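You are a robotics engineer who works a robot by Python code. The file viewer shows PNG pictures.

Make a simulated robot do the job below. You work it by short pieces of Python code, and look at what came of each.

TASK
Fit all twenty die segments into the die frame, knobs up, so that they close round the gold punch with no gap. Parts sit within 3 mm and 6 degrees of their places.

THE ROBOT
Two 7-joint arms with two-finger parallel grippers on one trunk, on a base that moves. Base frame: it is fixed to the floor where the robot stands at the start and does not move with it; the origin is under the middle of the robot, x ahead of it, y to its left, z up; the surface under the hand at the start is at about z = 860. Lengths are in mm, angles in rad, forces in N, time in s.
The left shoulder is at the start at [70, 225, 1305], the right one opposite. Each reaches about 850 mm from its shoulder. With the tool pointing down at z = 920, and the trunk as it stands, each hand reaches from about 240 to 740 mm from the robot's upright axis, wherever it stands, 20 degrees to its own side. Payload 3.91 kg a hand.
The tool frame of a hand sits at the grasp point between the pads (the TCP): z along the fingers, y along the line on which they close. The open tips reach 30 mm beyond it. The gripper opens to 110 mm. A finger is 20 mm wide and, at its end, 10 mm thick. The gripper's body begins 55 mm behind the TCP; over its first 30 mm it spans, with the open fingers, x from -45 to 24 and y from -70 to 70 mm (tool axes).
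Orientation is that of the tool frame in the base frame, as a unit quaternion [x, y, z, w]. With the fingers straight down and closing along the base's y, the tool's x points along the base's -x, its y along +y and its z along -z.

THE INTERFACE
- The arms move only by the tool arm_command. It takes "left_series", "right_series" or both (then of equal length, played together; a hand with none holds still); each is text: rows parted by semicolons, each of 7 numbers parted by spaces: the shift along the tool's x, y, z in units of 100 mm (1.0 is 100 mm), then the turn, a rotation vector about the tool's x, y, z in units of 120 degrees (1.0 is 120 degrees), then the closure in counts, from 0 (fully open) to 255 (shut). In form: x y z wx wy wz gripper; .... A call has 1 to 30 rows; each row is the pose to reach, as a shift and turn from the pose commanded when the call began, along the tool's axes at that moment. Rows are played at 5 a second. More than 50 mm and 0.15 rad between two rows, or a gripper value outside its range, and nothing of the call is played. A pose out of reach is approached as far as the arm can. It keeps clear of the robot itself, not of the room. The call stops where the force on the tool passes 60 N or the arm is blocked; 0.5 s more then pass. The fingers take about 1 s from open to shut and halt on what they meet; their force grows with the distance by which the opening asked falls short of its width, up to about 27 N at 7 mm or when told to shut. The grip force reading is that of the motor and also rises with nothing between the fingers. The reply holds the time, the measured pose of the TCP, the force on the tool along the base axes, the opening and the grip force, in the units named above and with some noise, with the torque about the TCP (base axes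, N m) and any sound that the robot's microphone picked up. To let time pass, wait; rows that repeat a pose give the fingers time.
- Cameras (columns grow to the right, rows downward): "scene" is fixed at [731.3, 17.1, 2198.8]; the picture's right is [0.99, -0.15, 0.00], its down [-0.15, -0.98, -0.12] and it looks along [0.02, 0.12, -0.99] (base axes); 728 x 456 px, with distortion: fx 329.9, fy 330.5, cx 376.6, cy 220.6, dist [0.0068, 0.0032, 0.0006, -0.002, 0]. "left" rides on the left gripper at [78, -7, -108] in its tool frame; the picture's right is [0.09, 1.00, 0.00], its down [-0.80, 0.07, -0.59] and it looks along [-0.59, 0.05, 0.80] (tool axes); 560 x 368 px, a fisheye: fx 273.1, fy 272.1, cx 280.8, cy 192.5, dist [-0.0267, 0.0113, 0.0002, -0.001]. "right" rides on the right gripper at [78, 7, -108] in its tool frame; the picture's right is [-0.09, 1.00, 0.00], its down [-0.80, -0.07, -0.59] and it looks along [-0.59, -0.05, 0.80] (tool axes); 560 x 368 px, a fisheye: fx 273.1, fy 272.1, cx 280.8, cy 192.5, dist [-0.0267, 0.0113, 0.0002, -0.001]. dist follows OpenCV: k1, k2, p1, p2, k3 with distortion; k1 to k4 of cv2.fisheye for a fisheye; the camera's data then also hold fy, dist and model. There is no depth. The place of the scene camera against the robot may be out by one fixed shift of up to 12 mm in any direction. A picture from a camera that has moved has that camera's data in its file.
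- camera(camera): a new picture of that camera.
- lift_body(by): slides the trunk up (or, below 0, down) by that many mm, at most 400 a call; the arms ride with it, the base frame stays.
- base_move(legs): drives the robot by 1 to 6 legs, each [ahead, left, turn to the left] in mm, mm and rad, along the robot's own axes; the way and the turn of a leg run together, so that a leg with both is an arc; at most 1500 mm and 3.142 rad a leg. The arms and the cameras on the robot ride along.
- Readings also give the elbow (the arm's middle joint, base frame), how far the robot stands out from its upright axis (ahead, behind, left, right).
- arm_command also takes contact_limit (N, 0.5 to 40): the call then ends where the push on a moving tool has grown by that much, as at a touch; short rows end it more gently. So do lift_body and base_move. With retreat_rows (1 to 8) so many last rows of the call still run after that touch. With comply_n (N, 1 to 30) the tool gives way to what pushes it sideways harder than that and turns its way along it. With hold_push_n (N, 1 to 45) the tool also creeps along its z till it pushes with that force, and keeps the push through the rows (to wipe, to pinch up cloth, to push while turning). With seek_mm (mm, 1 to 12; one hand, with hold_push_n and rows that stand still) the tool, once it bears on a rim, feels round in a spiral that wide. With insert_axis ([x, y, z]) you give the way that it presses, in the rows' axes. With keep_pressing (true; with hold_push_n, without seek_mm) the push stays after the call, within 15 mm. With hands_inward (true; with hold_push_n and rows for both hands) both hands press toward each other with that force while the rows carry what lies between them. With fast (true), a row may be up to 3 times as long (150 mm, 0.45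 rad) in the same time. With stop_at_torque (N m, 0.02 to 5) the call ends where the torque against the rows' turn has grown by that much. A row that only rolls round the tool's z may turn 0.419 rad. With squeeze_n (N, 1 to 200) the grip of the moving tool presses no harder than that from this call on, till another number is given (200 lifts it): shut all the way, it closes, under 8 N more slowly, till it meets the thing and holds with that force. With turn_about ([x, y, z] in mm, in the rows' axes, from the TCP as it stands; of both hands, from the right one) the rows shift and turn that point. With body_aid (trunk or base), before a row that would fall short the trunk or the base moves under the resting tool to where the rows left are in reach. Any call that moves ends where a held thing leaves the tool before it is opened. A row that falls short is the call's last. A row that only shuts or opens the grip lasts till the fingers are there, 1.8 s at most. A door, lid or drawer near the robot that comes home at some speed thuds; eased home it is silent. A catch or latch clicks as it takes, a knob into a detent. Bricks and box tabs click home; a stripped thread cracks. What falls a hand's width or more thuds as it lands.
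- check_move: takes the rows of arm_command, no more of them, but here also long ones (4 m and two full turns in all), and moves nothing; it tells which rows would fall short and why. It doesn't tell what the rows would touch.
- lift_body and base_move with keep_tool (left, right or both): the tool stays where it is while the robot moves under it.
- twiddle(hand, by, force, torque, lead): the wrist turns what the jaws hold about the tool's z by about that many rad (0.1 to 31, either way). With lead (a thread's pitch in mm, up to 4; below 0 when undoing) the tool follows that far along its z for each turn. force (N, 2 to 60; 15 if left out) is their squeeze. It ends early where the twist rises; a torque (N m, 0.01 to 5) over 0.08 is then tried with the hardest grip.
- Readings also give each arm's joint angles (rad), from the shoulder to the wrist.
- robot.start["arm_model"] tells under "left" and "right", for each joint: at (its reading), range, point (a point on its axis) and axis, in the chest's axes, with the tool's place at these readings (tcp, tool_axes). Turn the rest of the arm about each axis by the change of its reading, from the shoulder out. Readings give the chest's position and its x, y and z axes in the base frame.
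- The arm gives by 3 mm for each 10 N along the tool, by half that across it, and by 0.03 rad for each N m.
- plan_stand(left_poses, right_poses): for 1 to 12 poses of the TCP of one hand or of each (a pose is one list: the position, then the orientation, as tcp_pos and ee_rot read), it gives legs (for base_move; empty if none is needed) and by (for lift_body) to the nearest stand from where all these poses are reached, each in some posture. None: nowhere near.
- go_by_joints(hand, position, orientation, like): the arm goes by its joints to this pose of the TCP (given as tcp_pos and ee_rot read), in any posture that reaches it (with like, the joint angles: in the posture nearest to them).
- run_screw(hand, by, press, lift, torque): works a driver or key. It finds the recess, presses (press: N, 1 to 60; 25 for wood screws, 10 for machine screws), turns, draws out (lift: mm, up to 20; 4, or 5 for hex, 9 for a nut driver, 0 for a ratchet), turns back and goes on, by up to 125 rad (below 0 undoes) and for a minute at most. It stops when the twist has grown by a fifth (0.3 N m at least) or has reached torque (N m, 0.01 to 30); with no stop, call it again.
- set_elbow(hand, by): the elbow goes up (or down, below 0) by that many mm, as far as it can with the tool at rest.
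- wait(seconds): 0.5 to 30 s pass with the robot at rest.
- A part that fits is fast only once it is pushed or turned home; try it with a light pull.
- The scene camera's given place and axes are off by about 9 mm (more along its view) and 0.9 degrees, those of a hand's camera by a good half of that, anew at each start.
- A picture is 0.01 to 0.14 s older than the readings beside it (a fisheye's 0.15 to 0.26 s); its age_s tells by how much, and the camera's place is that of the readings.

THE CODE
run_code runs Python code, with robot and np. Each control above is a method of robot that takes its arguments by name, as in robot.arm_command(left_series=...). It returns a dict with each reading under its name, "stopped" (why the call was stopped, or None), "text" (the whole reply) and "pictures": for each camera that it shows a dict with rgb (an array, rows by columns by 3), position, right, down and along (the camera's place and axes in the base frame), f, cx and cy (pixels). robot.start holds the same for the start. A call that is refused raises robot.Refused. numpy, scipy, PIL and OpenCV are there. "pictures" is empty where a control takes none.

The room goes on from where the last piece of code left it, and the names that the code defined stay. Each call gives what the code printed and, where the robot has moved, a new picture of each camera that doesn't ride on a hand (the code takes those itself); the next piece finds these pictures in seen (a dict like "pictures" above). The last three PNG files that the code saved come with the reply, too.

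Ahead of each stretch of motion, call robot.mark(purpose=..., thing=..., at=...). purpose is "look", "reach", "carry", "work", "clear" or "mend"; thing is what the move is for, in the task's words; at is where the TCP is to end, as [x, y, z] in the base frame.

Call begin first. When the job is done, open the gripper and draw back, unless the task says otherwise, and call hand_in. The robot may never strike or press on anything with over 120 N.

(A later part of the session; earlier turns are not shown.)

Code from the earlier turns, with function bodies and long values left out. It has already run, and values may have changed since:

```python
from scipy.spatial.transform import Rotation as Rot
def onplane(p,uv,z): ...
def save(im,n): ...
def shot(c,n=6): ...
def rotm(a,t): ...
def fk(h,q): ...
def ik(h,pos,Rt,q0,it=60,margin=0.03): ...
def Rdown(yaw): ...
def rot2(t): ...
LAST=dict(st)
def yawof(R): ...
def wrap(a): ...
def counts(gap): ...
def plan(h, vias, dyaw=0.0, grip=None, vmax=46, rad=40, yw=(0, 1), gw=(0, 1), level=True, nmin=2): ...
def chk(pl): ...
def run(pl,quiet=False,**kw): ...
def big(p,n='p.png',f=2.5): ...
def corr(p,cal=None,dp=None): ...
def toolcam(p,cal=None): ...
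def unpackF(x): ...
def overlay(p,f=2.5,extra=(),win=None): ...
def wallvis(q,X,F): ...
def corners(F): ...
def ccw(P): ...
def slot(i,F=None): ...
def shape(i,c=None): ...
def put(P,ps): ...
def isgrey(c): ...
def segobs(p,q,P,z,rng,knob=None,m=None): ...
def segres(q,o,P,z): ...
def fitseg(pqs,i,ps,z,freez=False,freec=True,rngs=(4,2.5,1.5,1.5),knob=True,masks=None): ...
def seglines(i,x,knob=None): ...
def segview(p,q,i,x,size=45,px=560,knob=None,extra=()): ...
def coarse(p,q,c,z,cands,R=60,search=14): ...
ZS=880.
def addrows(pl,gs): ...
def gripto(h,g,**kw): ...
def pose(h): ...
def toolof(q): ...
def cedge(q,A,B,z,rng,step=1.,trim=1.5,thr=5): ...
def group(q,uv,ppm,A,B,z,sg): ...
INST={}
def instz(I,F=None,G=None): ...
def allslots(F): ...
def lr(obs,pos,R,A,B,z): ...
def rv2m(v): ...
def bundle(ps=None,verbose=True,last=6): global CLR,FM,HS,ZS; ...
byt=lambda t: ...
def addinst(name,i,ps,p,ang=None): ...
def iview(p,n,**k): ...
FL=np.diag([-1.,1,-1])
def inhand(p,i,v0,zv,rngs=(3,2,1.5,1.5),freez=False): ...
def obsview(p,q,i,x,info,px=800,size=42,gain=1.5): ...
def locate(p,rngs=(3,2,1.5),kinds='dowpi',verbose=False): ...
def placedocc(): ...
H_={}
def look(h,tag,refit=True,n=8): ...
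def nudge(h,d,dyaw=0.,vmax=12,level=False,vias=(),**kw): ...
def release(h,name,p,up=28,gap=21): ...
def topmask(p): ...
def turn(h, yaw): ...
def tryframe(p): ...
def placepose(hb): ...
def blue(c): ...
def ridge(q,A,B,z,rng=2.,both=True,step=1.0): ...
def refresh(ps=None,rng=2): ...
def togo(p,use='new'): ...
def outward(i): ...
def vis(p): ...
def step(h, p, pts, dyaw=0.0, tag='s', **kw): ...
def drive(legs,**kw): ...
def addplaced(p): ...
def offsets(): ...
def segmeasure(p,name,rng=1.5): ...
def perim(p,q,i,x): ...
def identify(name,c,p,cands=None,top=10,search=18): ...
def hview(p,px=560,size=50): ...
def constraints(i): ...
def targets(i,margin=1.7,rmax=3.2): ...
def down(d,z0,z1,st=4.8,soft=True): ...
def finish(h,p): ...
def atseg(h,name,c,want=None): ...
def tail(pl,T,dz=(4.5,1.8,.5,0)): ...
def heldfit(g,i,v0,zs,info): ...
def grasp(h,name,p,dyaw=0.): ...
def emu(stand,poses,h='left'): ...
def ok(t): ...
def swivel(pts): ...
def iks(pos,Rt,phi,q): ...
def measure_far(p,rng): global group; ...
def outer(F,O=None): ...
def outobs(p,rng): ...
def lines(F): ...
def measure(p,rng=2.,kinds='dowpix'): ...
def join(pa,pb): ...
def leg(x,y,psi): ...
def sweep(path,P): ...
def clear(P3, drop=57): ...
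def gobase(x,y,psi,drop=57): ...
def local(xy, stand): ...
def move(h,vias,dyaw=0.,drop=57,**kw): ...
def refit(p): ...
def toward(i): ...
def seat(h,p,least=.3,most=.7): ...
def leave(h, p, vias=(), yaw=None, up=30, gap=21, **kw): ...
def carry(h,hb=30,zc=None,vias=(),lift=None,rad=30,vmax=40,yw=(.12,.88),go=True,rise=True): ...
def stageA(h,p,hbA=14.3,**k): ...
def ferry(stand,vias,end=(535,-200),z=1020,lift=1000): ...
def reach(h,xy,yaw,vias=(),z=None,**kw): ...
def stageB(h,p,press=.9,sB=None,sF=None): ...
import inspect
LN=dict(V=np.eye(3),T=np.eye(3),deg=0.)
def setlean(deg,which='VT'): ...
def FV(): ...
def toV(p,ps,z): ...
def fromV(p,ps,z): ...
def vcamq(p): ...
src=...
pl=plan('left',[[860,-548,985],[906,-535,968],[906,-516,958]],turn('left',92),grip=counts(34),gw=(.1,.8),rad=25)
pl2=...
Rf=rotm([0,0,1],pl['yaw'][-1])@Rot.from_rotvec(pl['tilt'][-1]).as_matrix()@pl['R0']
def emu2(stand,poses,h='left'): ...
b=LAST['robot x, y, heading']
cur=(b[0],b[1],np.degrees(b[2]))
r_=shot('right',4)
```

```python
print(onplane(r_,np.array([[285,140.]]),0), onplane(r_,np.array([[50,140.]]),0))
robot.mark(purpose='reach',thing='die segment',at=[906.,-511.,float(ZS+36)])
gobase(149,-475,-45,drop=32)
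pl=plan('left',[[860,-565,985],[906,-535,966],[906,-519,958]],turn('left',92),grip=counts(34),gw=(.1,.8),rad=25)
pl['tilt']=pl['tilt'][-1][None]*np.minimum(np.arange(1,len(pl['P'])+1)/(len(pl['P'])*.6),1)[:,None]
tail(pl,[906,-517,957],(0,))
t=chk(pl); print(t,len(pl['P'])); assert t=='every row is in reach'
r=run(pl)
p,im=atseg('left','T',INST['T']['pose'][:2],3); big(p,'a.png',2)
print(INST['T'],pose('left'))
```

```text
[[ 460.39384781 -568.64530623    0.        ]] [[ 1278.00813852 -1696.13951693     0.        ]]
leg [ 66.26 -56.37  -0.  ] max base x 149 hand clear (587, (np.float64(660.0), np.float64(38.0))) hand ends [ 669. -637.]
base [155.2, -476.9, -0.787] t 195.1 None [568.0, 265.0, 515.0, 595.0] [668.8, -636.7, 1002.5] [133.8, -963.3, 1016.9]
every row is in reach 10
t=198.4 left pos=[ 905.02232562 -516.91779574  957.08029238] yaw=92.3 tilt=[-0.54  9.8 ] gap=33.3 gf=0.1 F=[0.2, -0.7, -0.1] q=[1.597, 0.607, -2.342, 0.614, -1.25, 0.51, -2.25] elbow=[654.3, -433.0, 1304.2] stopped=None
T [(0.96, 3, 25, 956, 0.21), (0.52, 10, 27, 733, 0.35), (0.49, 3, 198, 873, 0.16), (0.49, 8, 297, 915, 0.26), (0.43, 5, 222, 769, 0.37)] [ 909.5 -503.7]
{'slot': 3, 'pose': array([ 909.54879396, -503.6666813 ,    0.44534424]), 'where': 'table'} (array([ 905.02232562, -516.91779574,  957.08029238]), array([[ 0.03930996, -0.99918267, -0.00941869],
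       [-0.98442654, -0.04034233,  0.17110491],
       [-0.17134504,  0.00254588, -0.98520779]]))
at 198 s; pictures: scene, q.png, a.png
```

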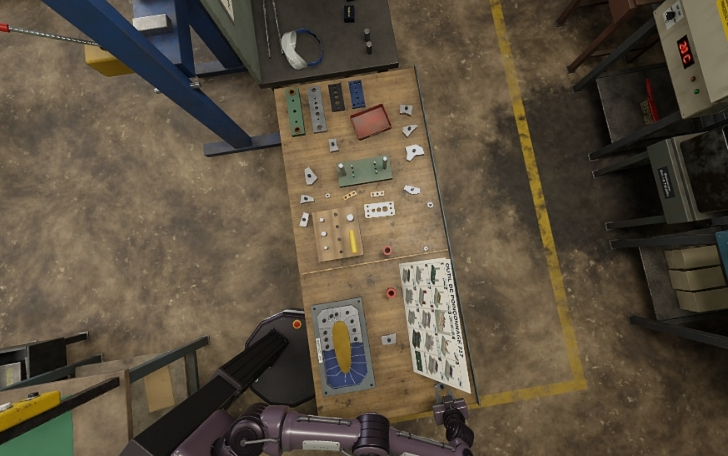

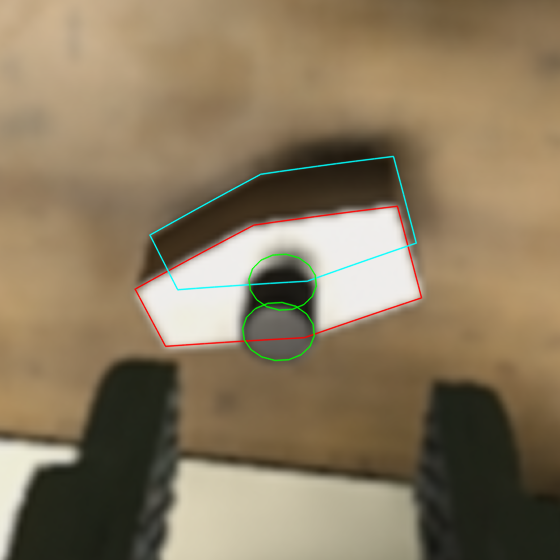

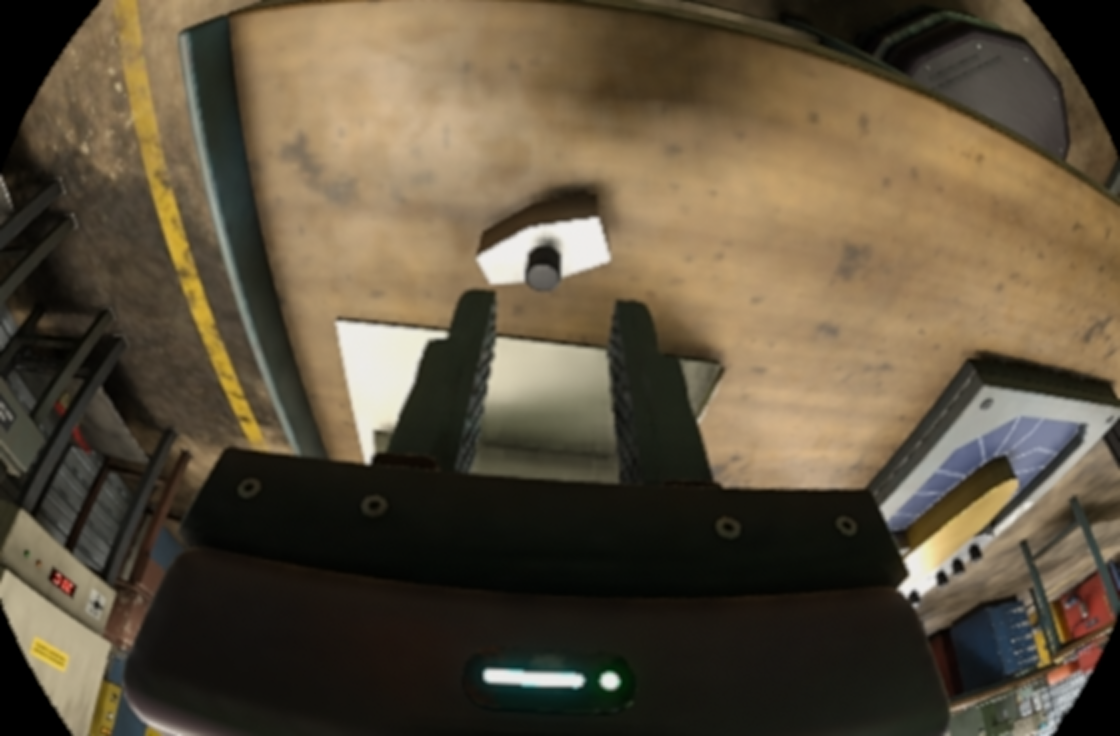

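```python
g=grasp('left','T',p)
print(pose('left')[0],LAST['left_ft_force'],H_['v'],H_['zv'],placepose(0))
im=obsview(g,vcamq(g),3,g['x_'],g['fi_'],560,50,1.2) if False else None
big(g,'a.png',2)
```

```text
t=200.5 left pos=[ 909.90686417 -509.13878185  913.72092282] yaw=92.3 tilt=[-0.31  9.97] gap=12.2 gf=27.5 F=[-0.4, -0.4, 2.3] q=[1.463, 0.539, -2.384, 0.459, -1.161, 0.593, -2.244] elbow=[644.7, -446.0, 1267.6] stopped=None
held slot 3 None z: [-35.44 -37.   -35.71 -37.52] -> -36.42 v [ 4.82 -0.63] -66.05 before [5.47 0.2 ] -66.82 43 0.98
[ 909.90686417 -509.13878185  913.72092282] [-0.4, -0.4, 2.3] [ 4.81680988 -0.62568943 -1.15270908] -36.416261301299286 (array([ 607.47557916, -307.54866114,  927.01852173]), np.float64(66.0453653478948))
at 201 s; pictures: scene, a.png
```

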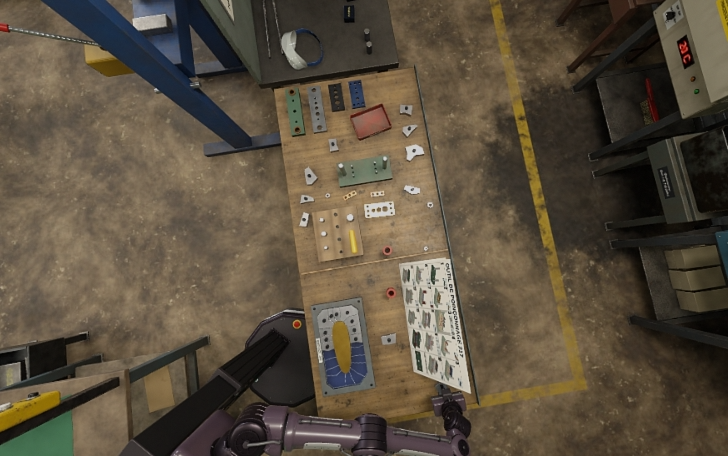

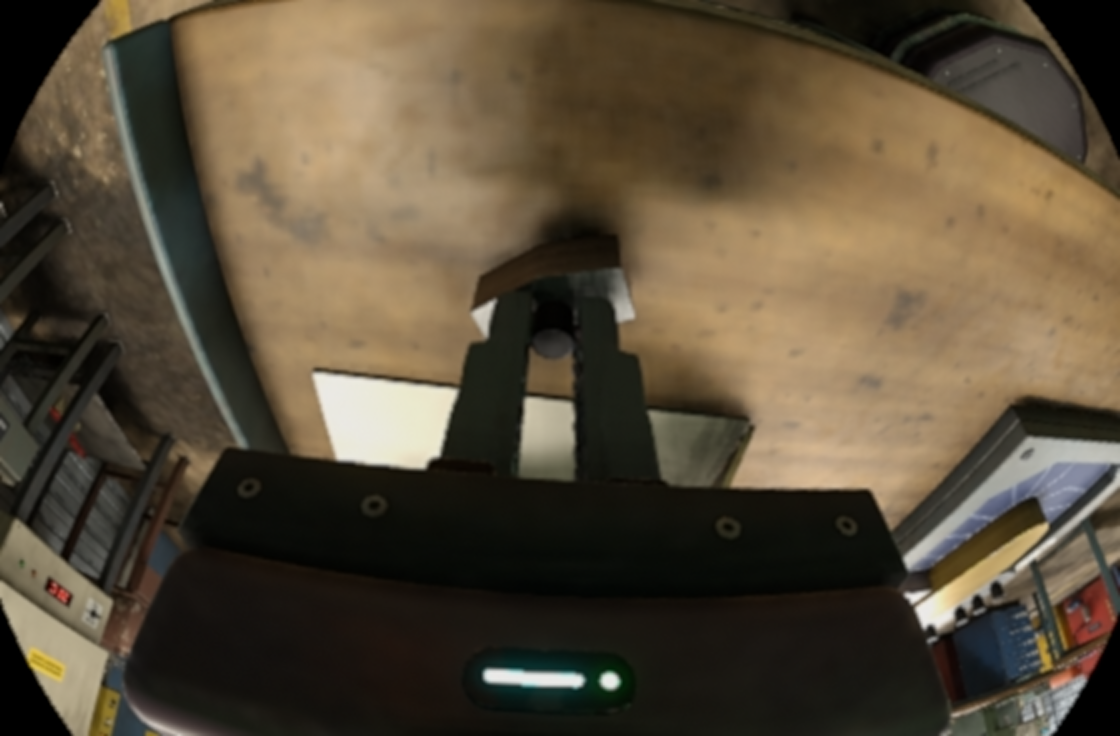

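```python
save(hview(g),'h.png')
for st in [(135,-200,-45,0),(135,-150,-45,0),(120,-120,-45,0),(135,-250,-45,0)]:
    print(st,emu2(st,[(612,-345,1000,66,10),(607,-307,960,66,10),(607,-307,922,66,10),(607,-307,970,66,10)])[:200], local((612,-345),st))
    print('   ',emu2(st,[(612,-345,1000,66,0),(560,-250,1020,66,0),(540,-150,1020,2,0)])[:200])
```

```text
(135, -200, -45, 0) every row is in reach [ 631.86712183 -622.46388971]
    left hand would fall short: row 3 (row 3: joint 3, 4, 5 at its end (1 is at the shoulder); short by 31.0 mm and 0.332 rad; the last pose is in reach with the trunk moved by 50.0 mm; with body_aid the 
(135, -150, -45, 0) every row is in reach [ 631.78703003 -672.46382556]
    every row is in reach
(120, -120, -45, 0) every row is in reach [ 646.73895571 -702.48781461]
    every row is in reach
(135, -250, -45, 0) every row is in reach [ 631.94721363 -572.46395385]
    left hand would fall short: row 3 (row 3: joint 3, 5 at its end (1 is at the shoulder); short by 82.0 mm and 0.89 rad; the last pose is in reach with the trunk moved by 50.0 mm; with body_aid the robo
at 201 s; pictures: scene, h.png
```

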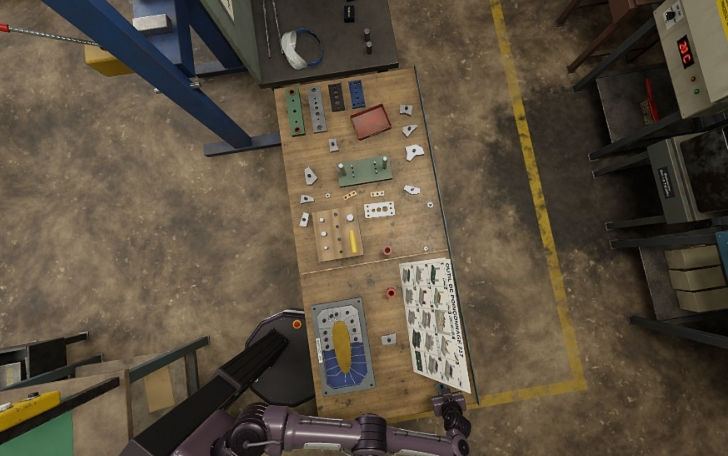

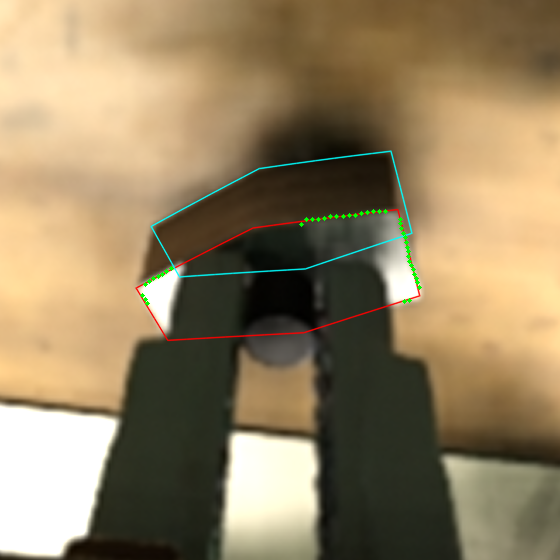

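```python
ferry((135,-160,-45),[[895,-545,965],[760,-585,1000]],end=(625,-285),z=1005,lift=935)
p,e,hb=carry('left',rise=False,zc=990)
save(hview(p),'h.png'); big(p,'a.png',2)
```

```text
rows 10 clear (415, (np.float64(752.0), np.float64(-125.0)))
t=203.6 left pos=[ 645.55763715 -602.78965897 1008.53099713] yaw=66.0 tilt=[4.07 9.17] gap=12.2 gf=27.7 F=[0.8, -0.8, -2.1] q=[1.936, 0.763, -2.19, 1.878, -1.323, 0.112, -1.733] elbow=[651.0, -379.5, 1383.5] stopped=None
leg [-238.32  209.54    0.  ] max base x 155 hand clear (232, 'poster') hand ends [ 626. -285.]
base [129.9, -157.4, -0.786] t 206.3 None [508.0, 265.0, 499.0, 594.0] [624.3, -287.7, 1008.7] [113.4, -647.8, 1017.9]
rows 6 clear (207, (np.float64(752.0), np.float64(-125.0))) every row is in reach
t=208.2 left pos=[ 607.09305889 -306.79878231  957.03580302] yaw=66.0 tilt=[4.21 9.31] gap=12.2 gf=26.7 F=[0.4, -0.1, -2.0] q=[1.803, 0.665, -2.194, 1.812, -1.239, 0.044, -1.679] elbow=[634.6, -100.4, 1355.7] stopped=None
hovT {'n': 74, 'mad': 0.23, 'dp': array([-1.42, -0.15,  1.58]), 'dr': array([-0.02,  0.06, -0.01])} | inhand change [-0.19  0.3 ] -0.02 32 0.97 | to go [ 1.8  -0.69] 0.09 bottom over floor 31.55 tilt [4.16 9.29]
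at 208 s; pictures: scene, h.png, a.png
```

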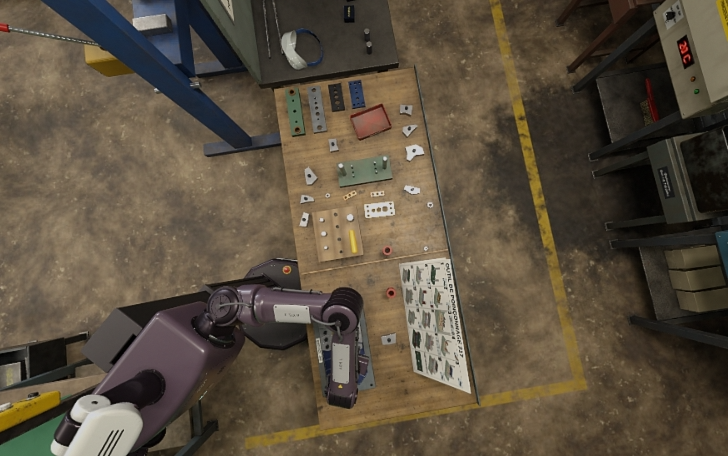

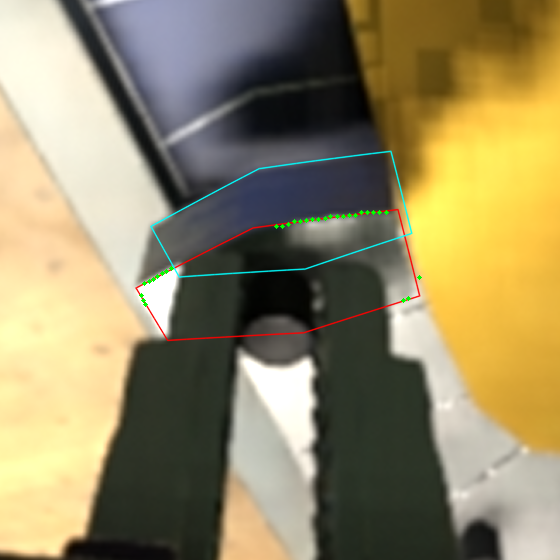

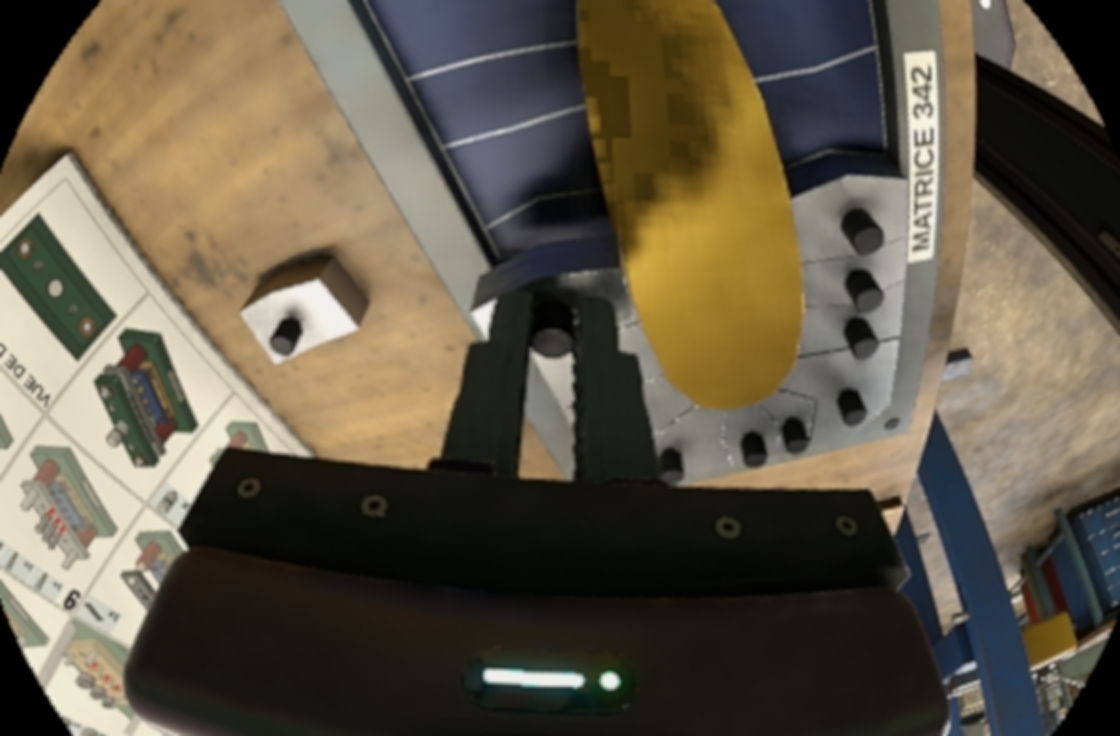

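```python
p,e,hb=seat('left',p)
save(hview(p),'h.png'); big(p,'a.png',2)
```

```text
slot 3 A [ 1.2 -2. ] margin 1.74 sB -0.55 sF -0.15 t [0.06 1.  ] [('n', 0.12), ('n', 0.03)]
to go [ 1.97 -0.67] 0.1 hb 31.55
   lead [-0.27 -0.28]
aT {'n': 80, 'mad': 0.31, 'dp': array([-1.39,  1.8 ,  0.92]), 'dr': array([ 0.06,  0.08, -0.03])} | inhand change [-0.32  0.55] -0.36 47 0.91 | to go [-1.78  0.8 ] 0.11 bottom over floor 13.86 tilt [4.21 9.2 ]
   asked [  2.9   -2.95 -17.25] 0.1 got [  3.58  -1.49 -17.69] -0.03 F [0.1, -0.3, -1.3] T [-0.04, -0.02, -0.01] t 209.9 
to go [-1.15  0.86] 0.48 hb 13.86
slot 3 A [ 1.2 -2. ] margin 1.74 sB -0.55 sF -0.15 t [0.06 1.  ] [('n', 0.12), ('n', 0.03)]
slot 3 A [ 1.2 -2. ] margin 1.74 sB -0.55 sF -0.15 t [0.06 1.  ] [('n', 0.12), ('n', 0.03)]
to go [-1.47  0.83] 0.3 hb 13.86
bT {'n': 78, 'mad': 0.33, 'dp': array([-0.89,  1.24,  0.54]), 'dr': array([0.02, 0.02, 0.02])} | inhand change [-0.2   0.08] -0.27 39 0.97 | to go [-0.1  -0.47] -0.39 bottom over floor -0.12 tilt [4.18 9.33]
   asked [ -2.32   1.18 -16.06] 0.3 got [ -1.68   1.27 -13.98] 0.5 F [1.3, 0.5, 5.6] T [0.03, -0.02, -0.06] t 211.7 
to go [ 0.05 -0.32] -0.11 hb -0.12
at 212 s; pictures: scene, h.png, a.png
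```

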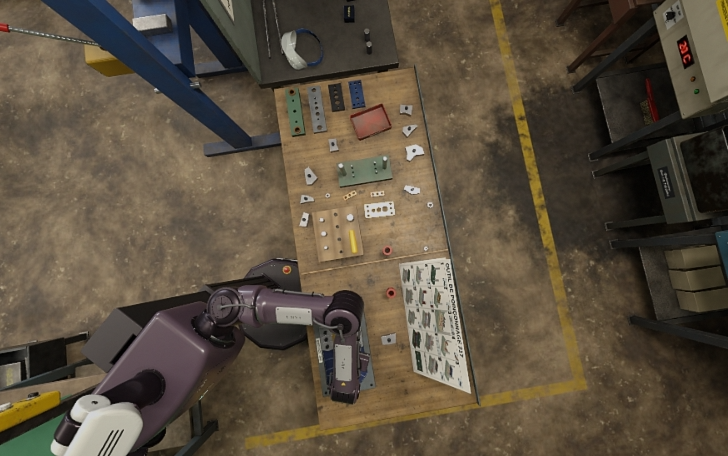

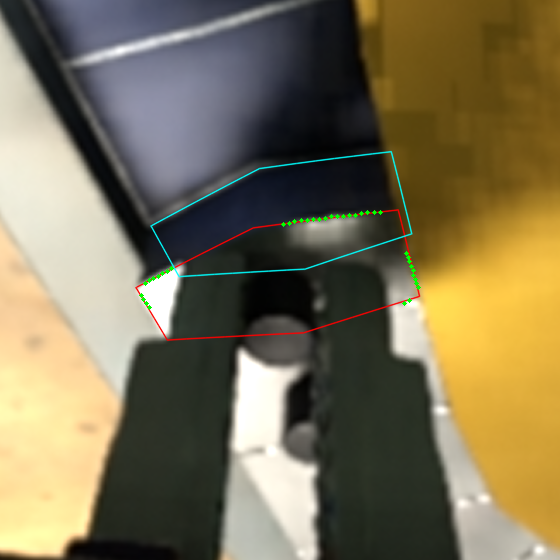

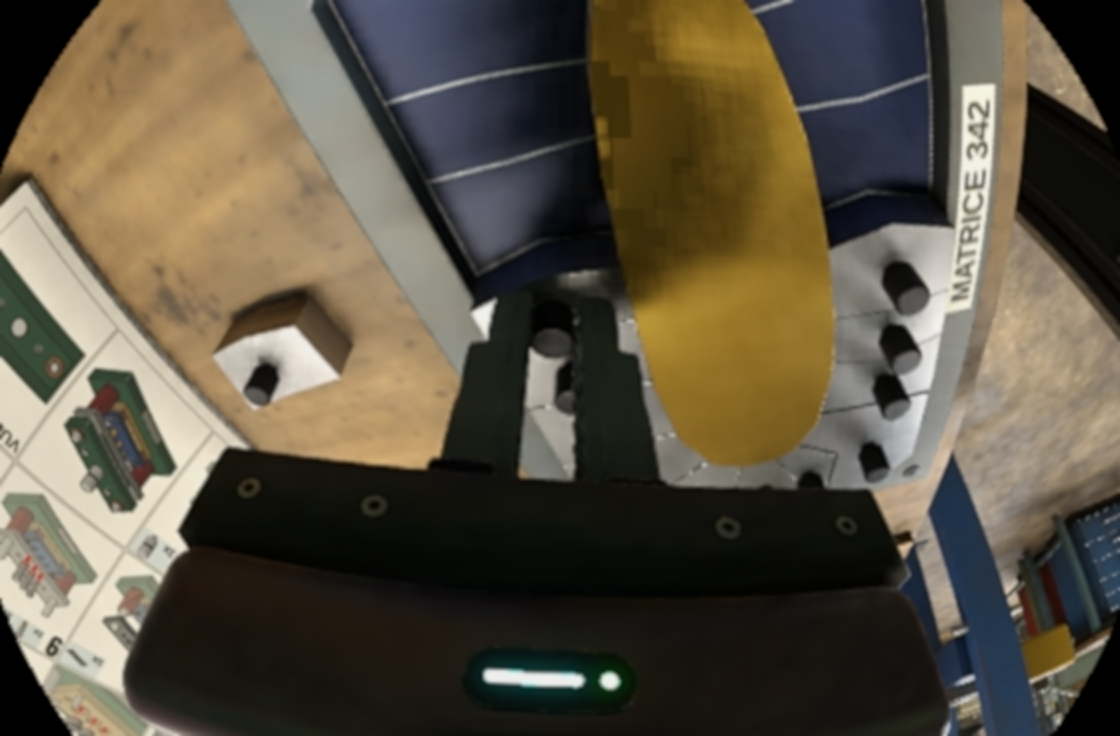

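```python
setlean(0,'T')
pu,im0=leave('left',p,vias=[[556,-278,1020]],yaw=122,up=40)
setlean(0)
save(im0,'b.png')
robot.mark(purpose='reach',thing='die segment',at=[630.,501.,float(ZS+36)])
gobase(145,0,10,drop=32)
xy=INST['F']['pose'][:2]; yaw=np.degrees(INST['F']['pose'][2])-90
reach('left',xy,yaw,vias=[[545,470,1020],[615,500,1000]],rad=50)
p,im=atseg('left','F',xy,4); big(p,'a.png',2)
```

```text
released T {'n': 88, 'mad': 0.59, 'dp': array([-0.61, -0.38,  0.17]), 'dr': array([-0.03,  0.09, -1.42])} held at [0.1  0.47] now [-0.55  0.19] 0.02 76 1.0 gap 21.3 None
leg [-34.31 160.85   0.96] max base x 158 hand clear (74, (np.float64(660.0), np.float64(38.0))) hand ends [488. 279.]
base [140.9, 0.6, 0.193] t 218.2 None [485.0, 265.0, 532.0, 595.0] [479.0, 286.1, 1018.2] [539.5, -289.1, 1017.6]
rows 12 clear (131, (np.float64(652.0), np.float64(372.0))) every row is in reach
t=221.7 left pos=[630.13884391 500.52651629 955.36300736] yaw=-177.4 tilt=[-0.19 -0.04] gap=33.1 gf=0.1 F=[0.3, -0.1, 0.2] q=[1.7, 0.754, -2.183, 1.089, -1.136, 0.319, -1.344] elbow=[357.2, 467.8, 1327.4] stopped=None
F [(0.98, 4, 272, 1272, 0.35), (0.57, 12, 266, 1111, 0.2), (0.52, 4, 92, 1222, 0.4), (0.46, 5, 86, 1035, 0.21), (0.43, 8, 363, 1058, 0.25)] [630.2 504.2]
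at 222 s; pictures: scene, b.png, q.png, a.png
```

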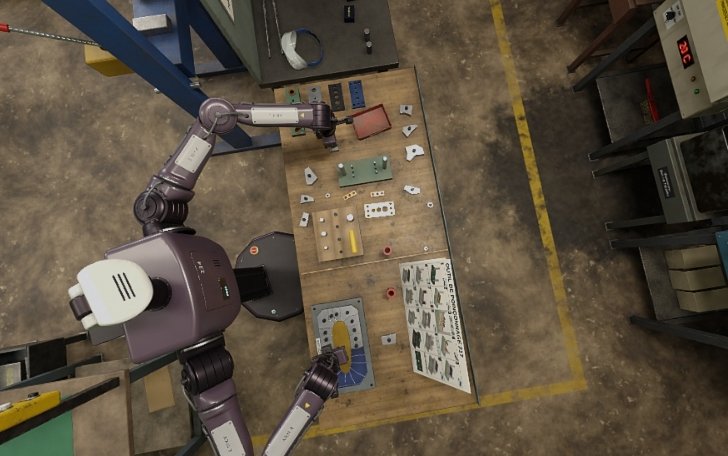

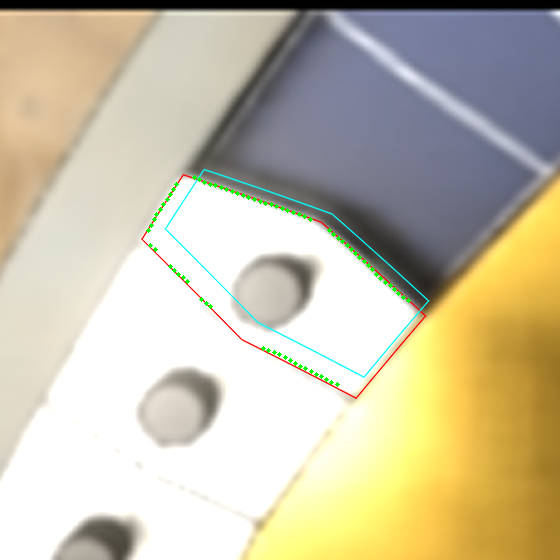

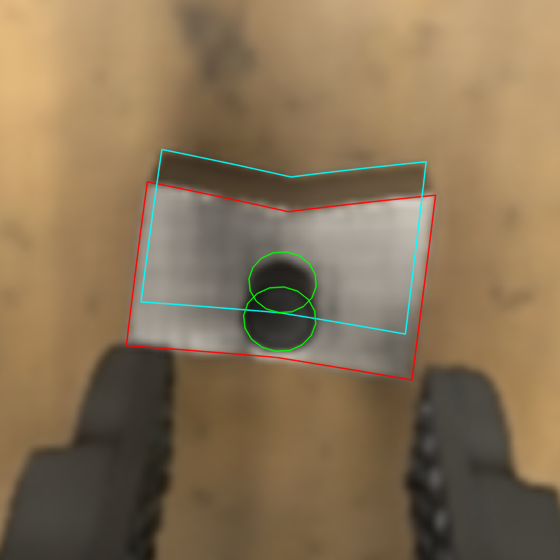

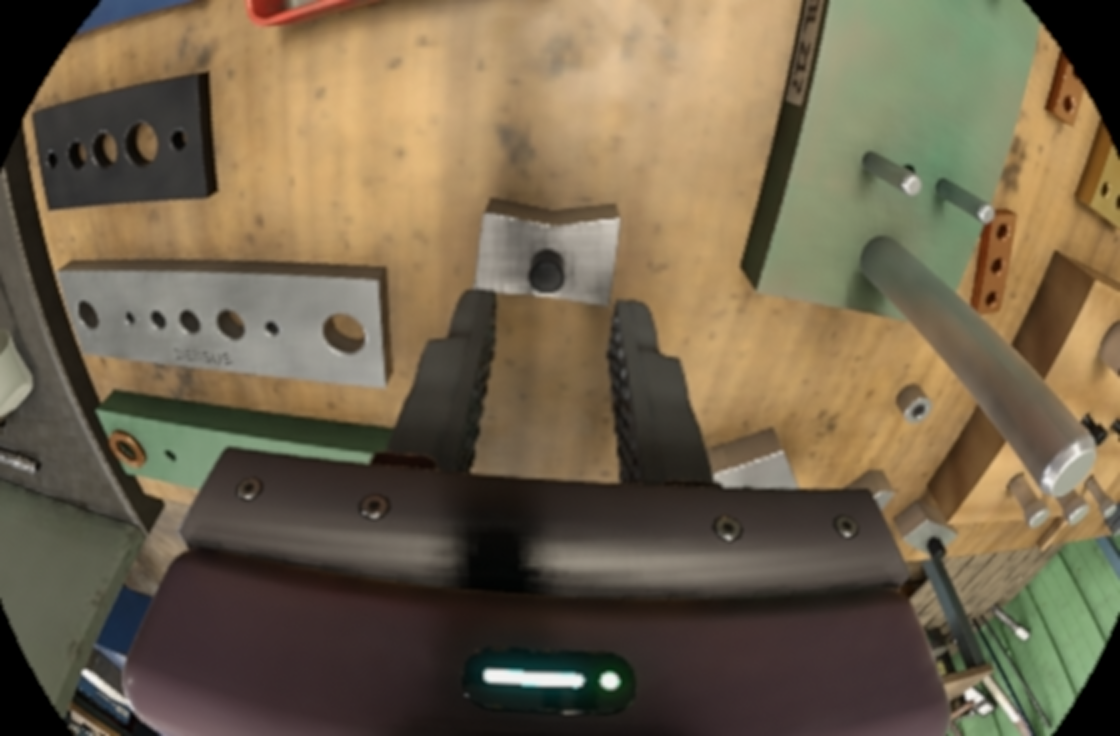

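```python
pu.pop('obs',None)
bundle(verbose=False); offsets()
g=grasp('left','F',p); save(hview(g),'b.png')
assert g['fi_']['inl']>.8 and g['fi_']['n']>35
print(emu((120,-120,-45,0),[(555,-285,1020,-90),(610,-330,990,-90),(610,-330,922,-90)]), local((555,-285),(120,-120,-45)))
```

```text
{0: (-0.0, -0.7, 0.2), 19: (-0.2, -0.2, 0.5), 18: (0.8, -0.4, 0.5), 15: (0.0, -0.4, 0.3), 14: (0.7, -0.3, -0.2), 1: (-0.5, -0.3, 0.4), 17: (0.4, -0.1, -0.4), 16: (0.1, -0.1, 0.2), 13: (-0.1, 0.4, 0.1), 2: (-0.5, -0.4, 0.3), 3: (-0.2, 0.8, 0.4)}
t=223.9 left pos=[629.49163551 505.47593913 916.32846181] yaw=-177.5 tilt=[ 0.16 -0.27] gap=12.6 gf=26.3 F=[0.6, 0.0, -0.7] q=[1.602, 0.726, -2.183, 1.014, -1.056, 0.323, -1.354] elbow=[362.1, 462.7, 1306.0] stopped=None
held slot 4 None z: [-38.32 -36.2  -37.37 -39.19] -> -37.83 v [ 0.16 -0.34] 90.39 before [-0.23  3.19] 90.19 89 0.98
every row is in reach [520.76785404 269.44965495]
at 224 s; pictures: scene, b.png
```

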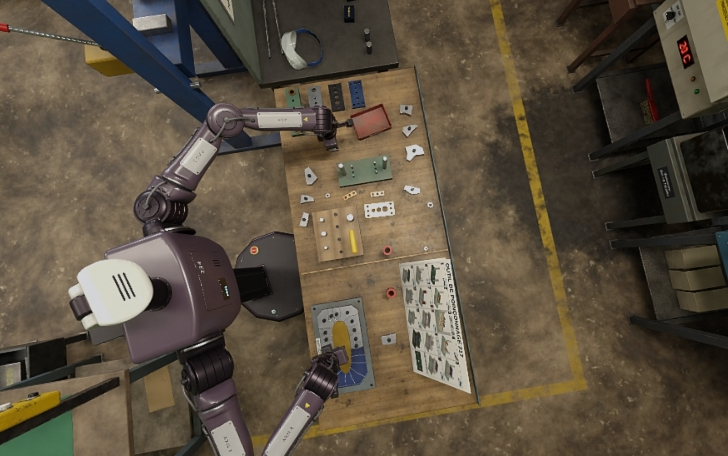

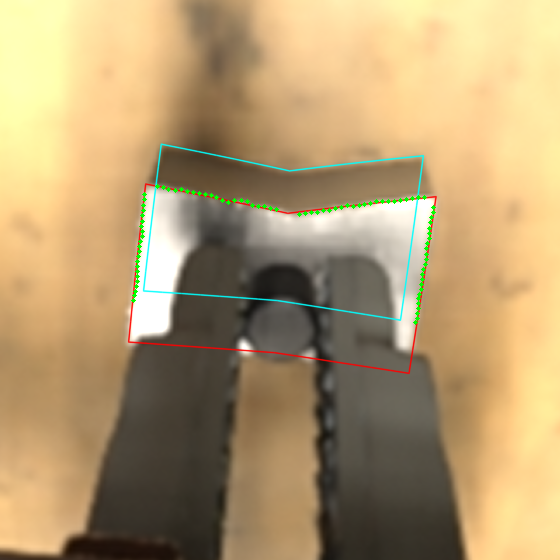

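```python
FR2=(120,-120,-45)
ferry(FR2,[[555,490,1020],[520,400,1020]],end=(545,-275),z=1020,lift=995)
p,e,hb=carry('left',rise=False,zc=995)
def sound(p): return p['fi_']['inl']>.8 and p['fi_']['n']>35 and np.linalg.norm(p['x_'][:2]-H_['v'][:2])<.9 and abs(p['x_'][2]-H_['v'][2])<.025 and p.get('obs') is not None
save(hview(p),'b.png')
assert sound(p) and np.linalg.norm(e[:2])<6
p,e,hb=seat('left',p)
save(hview(p),'h.png'); big(p,'a.png',2)
```

```text
rows 22 clear (131, (np.float64(652.0), np.float64(372.0)))
t=229.2 left pos=[ 508.29065804  266.43098161 1017.93838048] yaw=-34.0 tilt=[ 0.07 -0.38] gap=12.6 gf=27.3 F=[0.4, -0.6, -3.8] q=[1.845, 0.85, -1.998, 2.077, -1.285, 0.052, 1.977] elbow=[333.1, 481.8, 1359.5] stopped=None
leg [  15.77 -126.56   -0.98] max base x 147 hand clear (69, (np.float64(660.0), np.float64(38.0))) hand ends [ 546. -276.]
Traceback (most recent call last):
  File "code90", line 2, in <module>
    ferry(FR2,[[555,490,1020],[520,400,1020]],end=(545,-275),z=1020,lift=995)
    ~~~~~^^^^^^^^^^^^^^^^^^^^^^^^^^^^^^^^^^^^^^^^^^^^^^^^^^^^^^^^^^^^^^^^^^^^
  File "code60", line 8, in ferry
    gobase(*stand)
    ~~~~~~^^^^^^^^
  File "code56", line 25, in gobase
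    assert c[0]>70 and max(c_[0] for c_,a in path)<158
           ^^^^^^^^^^^^^^^^^^^^^^^^^^^^^^^^^^^^^^^^^^^
AssertionError
at 229 s; pictures: scene
```

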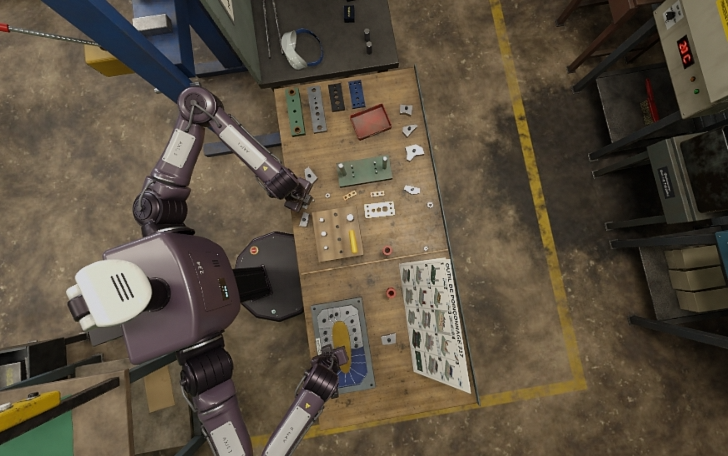

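```python
gobase(112,-120,-45)
p,e,hb=carry('left',rise=False,zc=995)
def sound(p): return p['fi_']['inl']>.8 and p['fi_']['n']>35 and np.linalg.norm(p['x_'][:2]-H_['v'][:2])<.9 and abs(p['x_'][2]-H_['v'][2])<.025 and p.get('obs') is not None
save(hview(p),'b.png')
assert sound(p) and np.linalg.norm(e[:2])<6
p,e,hb=seat('left',p)
save(hview(p),'h.png'); big(p,'a.png',2)
```

```text
leg [   7.8  -128.99   -0.98] max base x 145 hand clear (72, (np.float64(660.0), np.float64(38.0))) hand ends [ 538. -276.]
base [112.9, -123.5, -0.783] t 231.9 None [463.0, 265.0, 510.0, 596.0] [538.8, -270.9, 1017.1] [98.2, -609.5, 1017.5]
rows 10 clear (231, 'poster') every row is in reach
t=234.1 left pos=[ 612.17848552 -330.18078225  958.54947099] yaw=-90.4 tilt=[ 0.05 -0.18] gap=12.6 gf=26.7 F=[0.2, 0.1, -2.1] q=[1.705, 0.665, -2.054, 1.634, -1.161, 0.079, 1.733] elbow=[620.9, -57.9, 1336.1] stopped=None
hovF {'n': 75, 'mad': 0.35, 'dp': array([0.11, 1.  , 0.94]), 'dr': array([ 0.07,  0.12, -0.  ])} | inhand change [-0.11 -0.14] -0.38 86 1.0 | to go [-0.75 -1.56] -0.0 bottom over floor 31.26 tilt [-0.06 -0.11]
slot 4 A [ 1.3 -0.5] margin 1.72 sB 0.0 sF 0.85 t [0.1  0.99] [('n', 1.62), ('n', 1.43)]
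to go [-0.61 -1.67] 0.38 hb 31.26
   lead [ 0.7  -0.57]
aF {'n': 69, 'mad': 0.31, 'dp': array([0.83, 2.2 , 0.01]), 'dr': array([ 0.11,  0.05, -0.04])} | inhand change [-0.09 -0.12] -0.39 87 1.0 | to go [-1.35  1.07] -0.51 bottom over floor 13.75 tilt [-0.1  -0.06]
   asked [  1.39  -2.74 -16.96] 0.38 got [  0.6   -2.62 -17.51] 0.5 F [-0.2, -0.9, -2.6] T [-0.02, 0.01, 0.04] t 235.8 
to go [-1.23  0.98] -0.12 hb 13.75
slot 4 A [ 1.3 -0.5] margin 1.72 sB 0.0 sF 0.85 t [0.1  0.99] [('n', 1.62), ('n', 1.43)]
slot 4 A [ 1.3 -0.5] margin 1.72 sB 0.0 sF 0.85 t [0.1  0.99] [('n', 1.62), ('n', 1.43)]
to go [-1.23  0.98] -0.12 hb 13.75
STOP stopped in row 8 (left hand): the force on the tool changed by as much as was asked; the commanded pose now lies on the row's line, as far along as the tool got
bF {'n': 67, 'mad': 0.34, 'dp': array([-0.13,  1.13, -0.65]), 'dr': array([0.12, 0.11, 0.03])} | inhand change [ 0.16 -0.1 ] -0.37 70 0.96 | to go [ 0.2  -0.19] -0.5 bottom over floor -0.96 tilt [-0.02 -0.09]
   asked [ -2.02   1.76 -15.95] 0.0 got [ -1.55   1.25 -14.7 ] -0.0 F [1.4, 1.4, -1.6] T [0.02, -0.02, -0.01] t 238.3 stop
to go [ 0.3  -0.02] -0.13 hb -0.96
at 238 s; pictures: scene, b.png, h.png, a.png
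```

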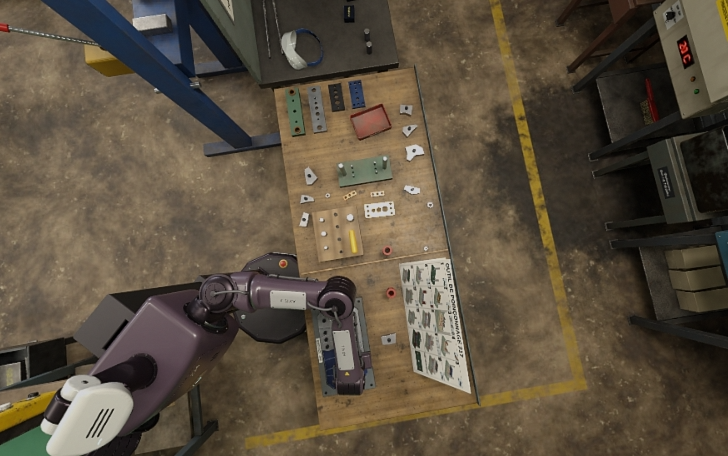

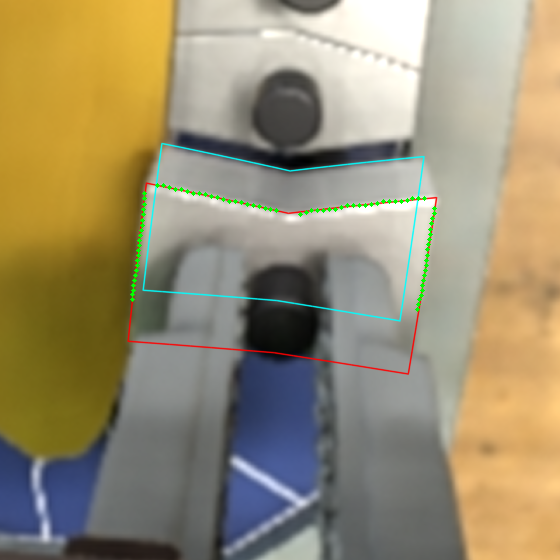

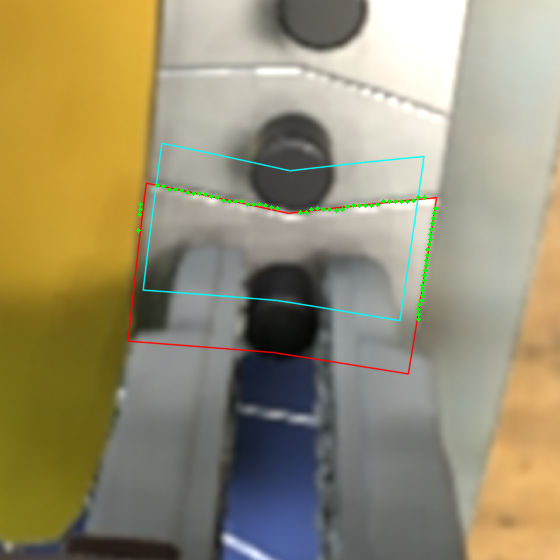

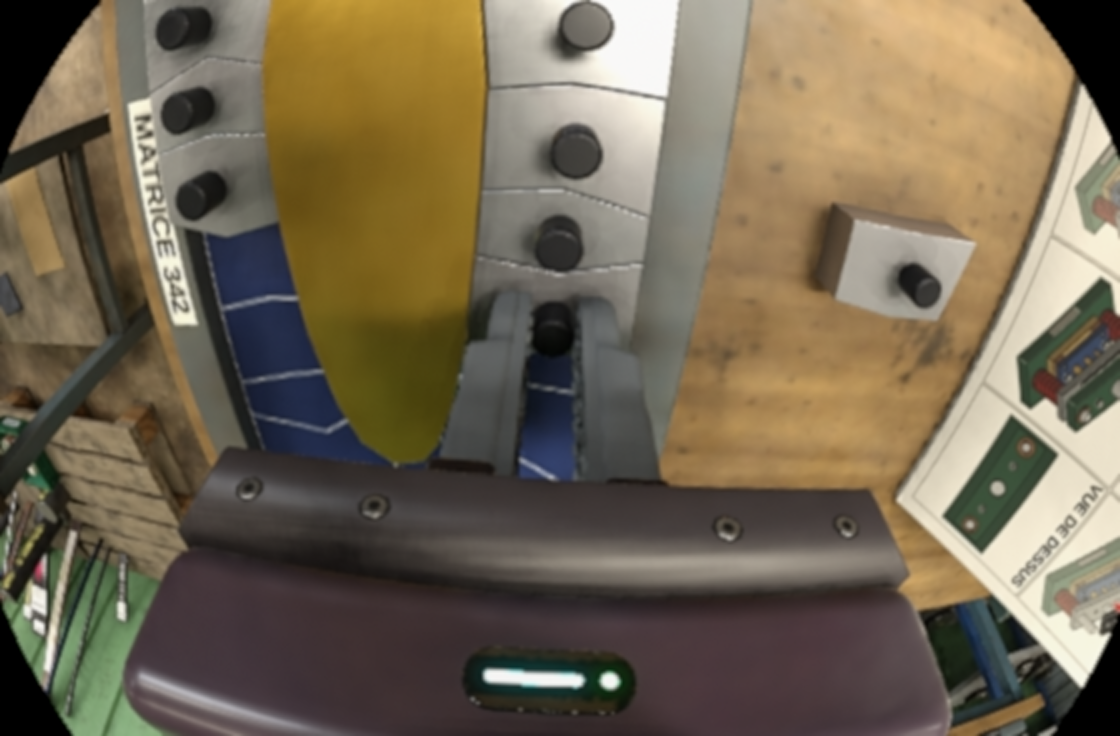

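```python
LJ=(125,-45,5)
xy=INST['J']['pose'][:2]; yaw=np.degrees(INST['J']['pose'][2])-95
print(emu(LJ+(0,),[(*xy,1000,-150),(*xy,958,yaw-360),(*xy,914,yaw-360)]))
pu,im0=leave('left',p,vias=[[545,-290,1015]],yaw=-175,up=40)
save(im0,'b.png')
robot.mark(purpose='reach',thing='die segment',at=[float(xy[0]),float(xy[1]),float(ZS+36)])
gobase(*LJ,drop=32)
reach('left',xy,yaw,vias=[[xy[0]+3,xy[1],995]],rad=30)
p,im=atseg('left','J',xy,5); big(p,'a.png',2)
```

```text
every row is in reach
released F {'n': 147, 'mad': 0.33, 'dp': array([ 2.51, -0.08, -2.25]), 'dr': array([0.05, 0.18, 0.04])} held at [-0.25  0.1 ] now [-0.38 -0.07] -0.04 120 1.0 gap 21.2 None
leg [-15.98  80.4    0.87] max base x 129 hand clear (81, (np.float64(660.0), np.float64(38.0))) hand ends [530. 177.]
base [126.3, -48.0, 0.09] t 244.8 None [493.0, 265.0, 486.0, 595.0] [534.1, 174.5, 1016.0] [490.5, -370.5, 1016.5]
rows 15 clear (66, (np.float64(540.0), np.float64(80.0))) every row is in reach
t=248.2 left pos=[473.04620199 212.66376494 959.00939083] yaw=157.8 tilt=[0.01 0.05] gap=34.1 gf=0.1 F=[0.6, 0.4, 0.2] q=[1.794, 0.958, -2.173, 2.152, -1.147, -0.117, -0.918] elbow=[342.0, 443.3, 1344.3] stopped=None
J [(0.98, 5, 252, 1216, 0.24), (0.69, 11, 242, 874, 0.3), (0.51, 10, 237, 970, 0.25), (0.5, 5, 78, 1095, 0.22), (0.4, 8, 329, 965, 0.22)] [472.1 211.6]
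at 248 s; pictures: scene, b.png, q.png, a.png
```

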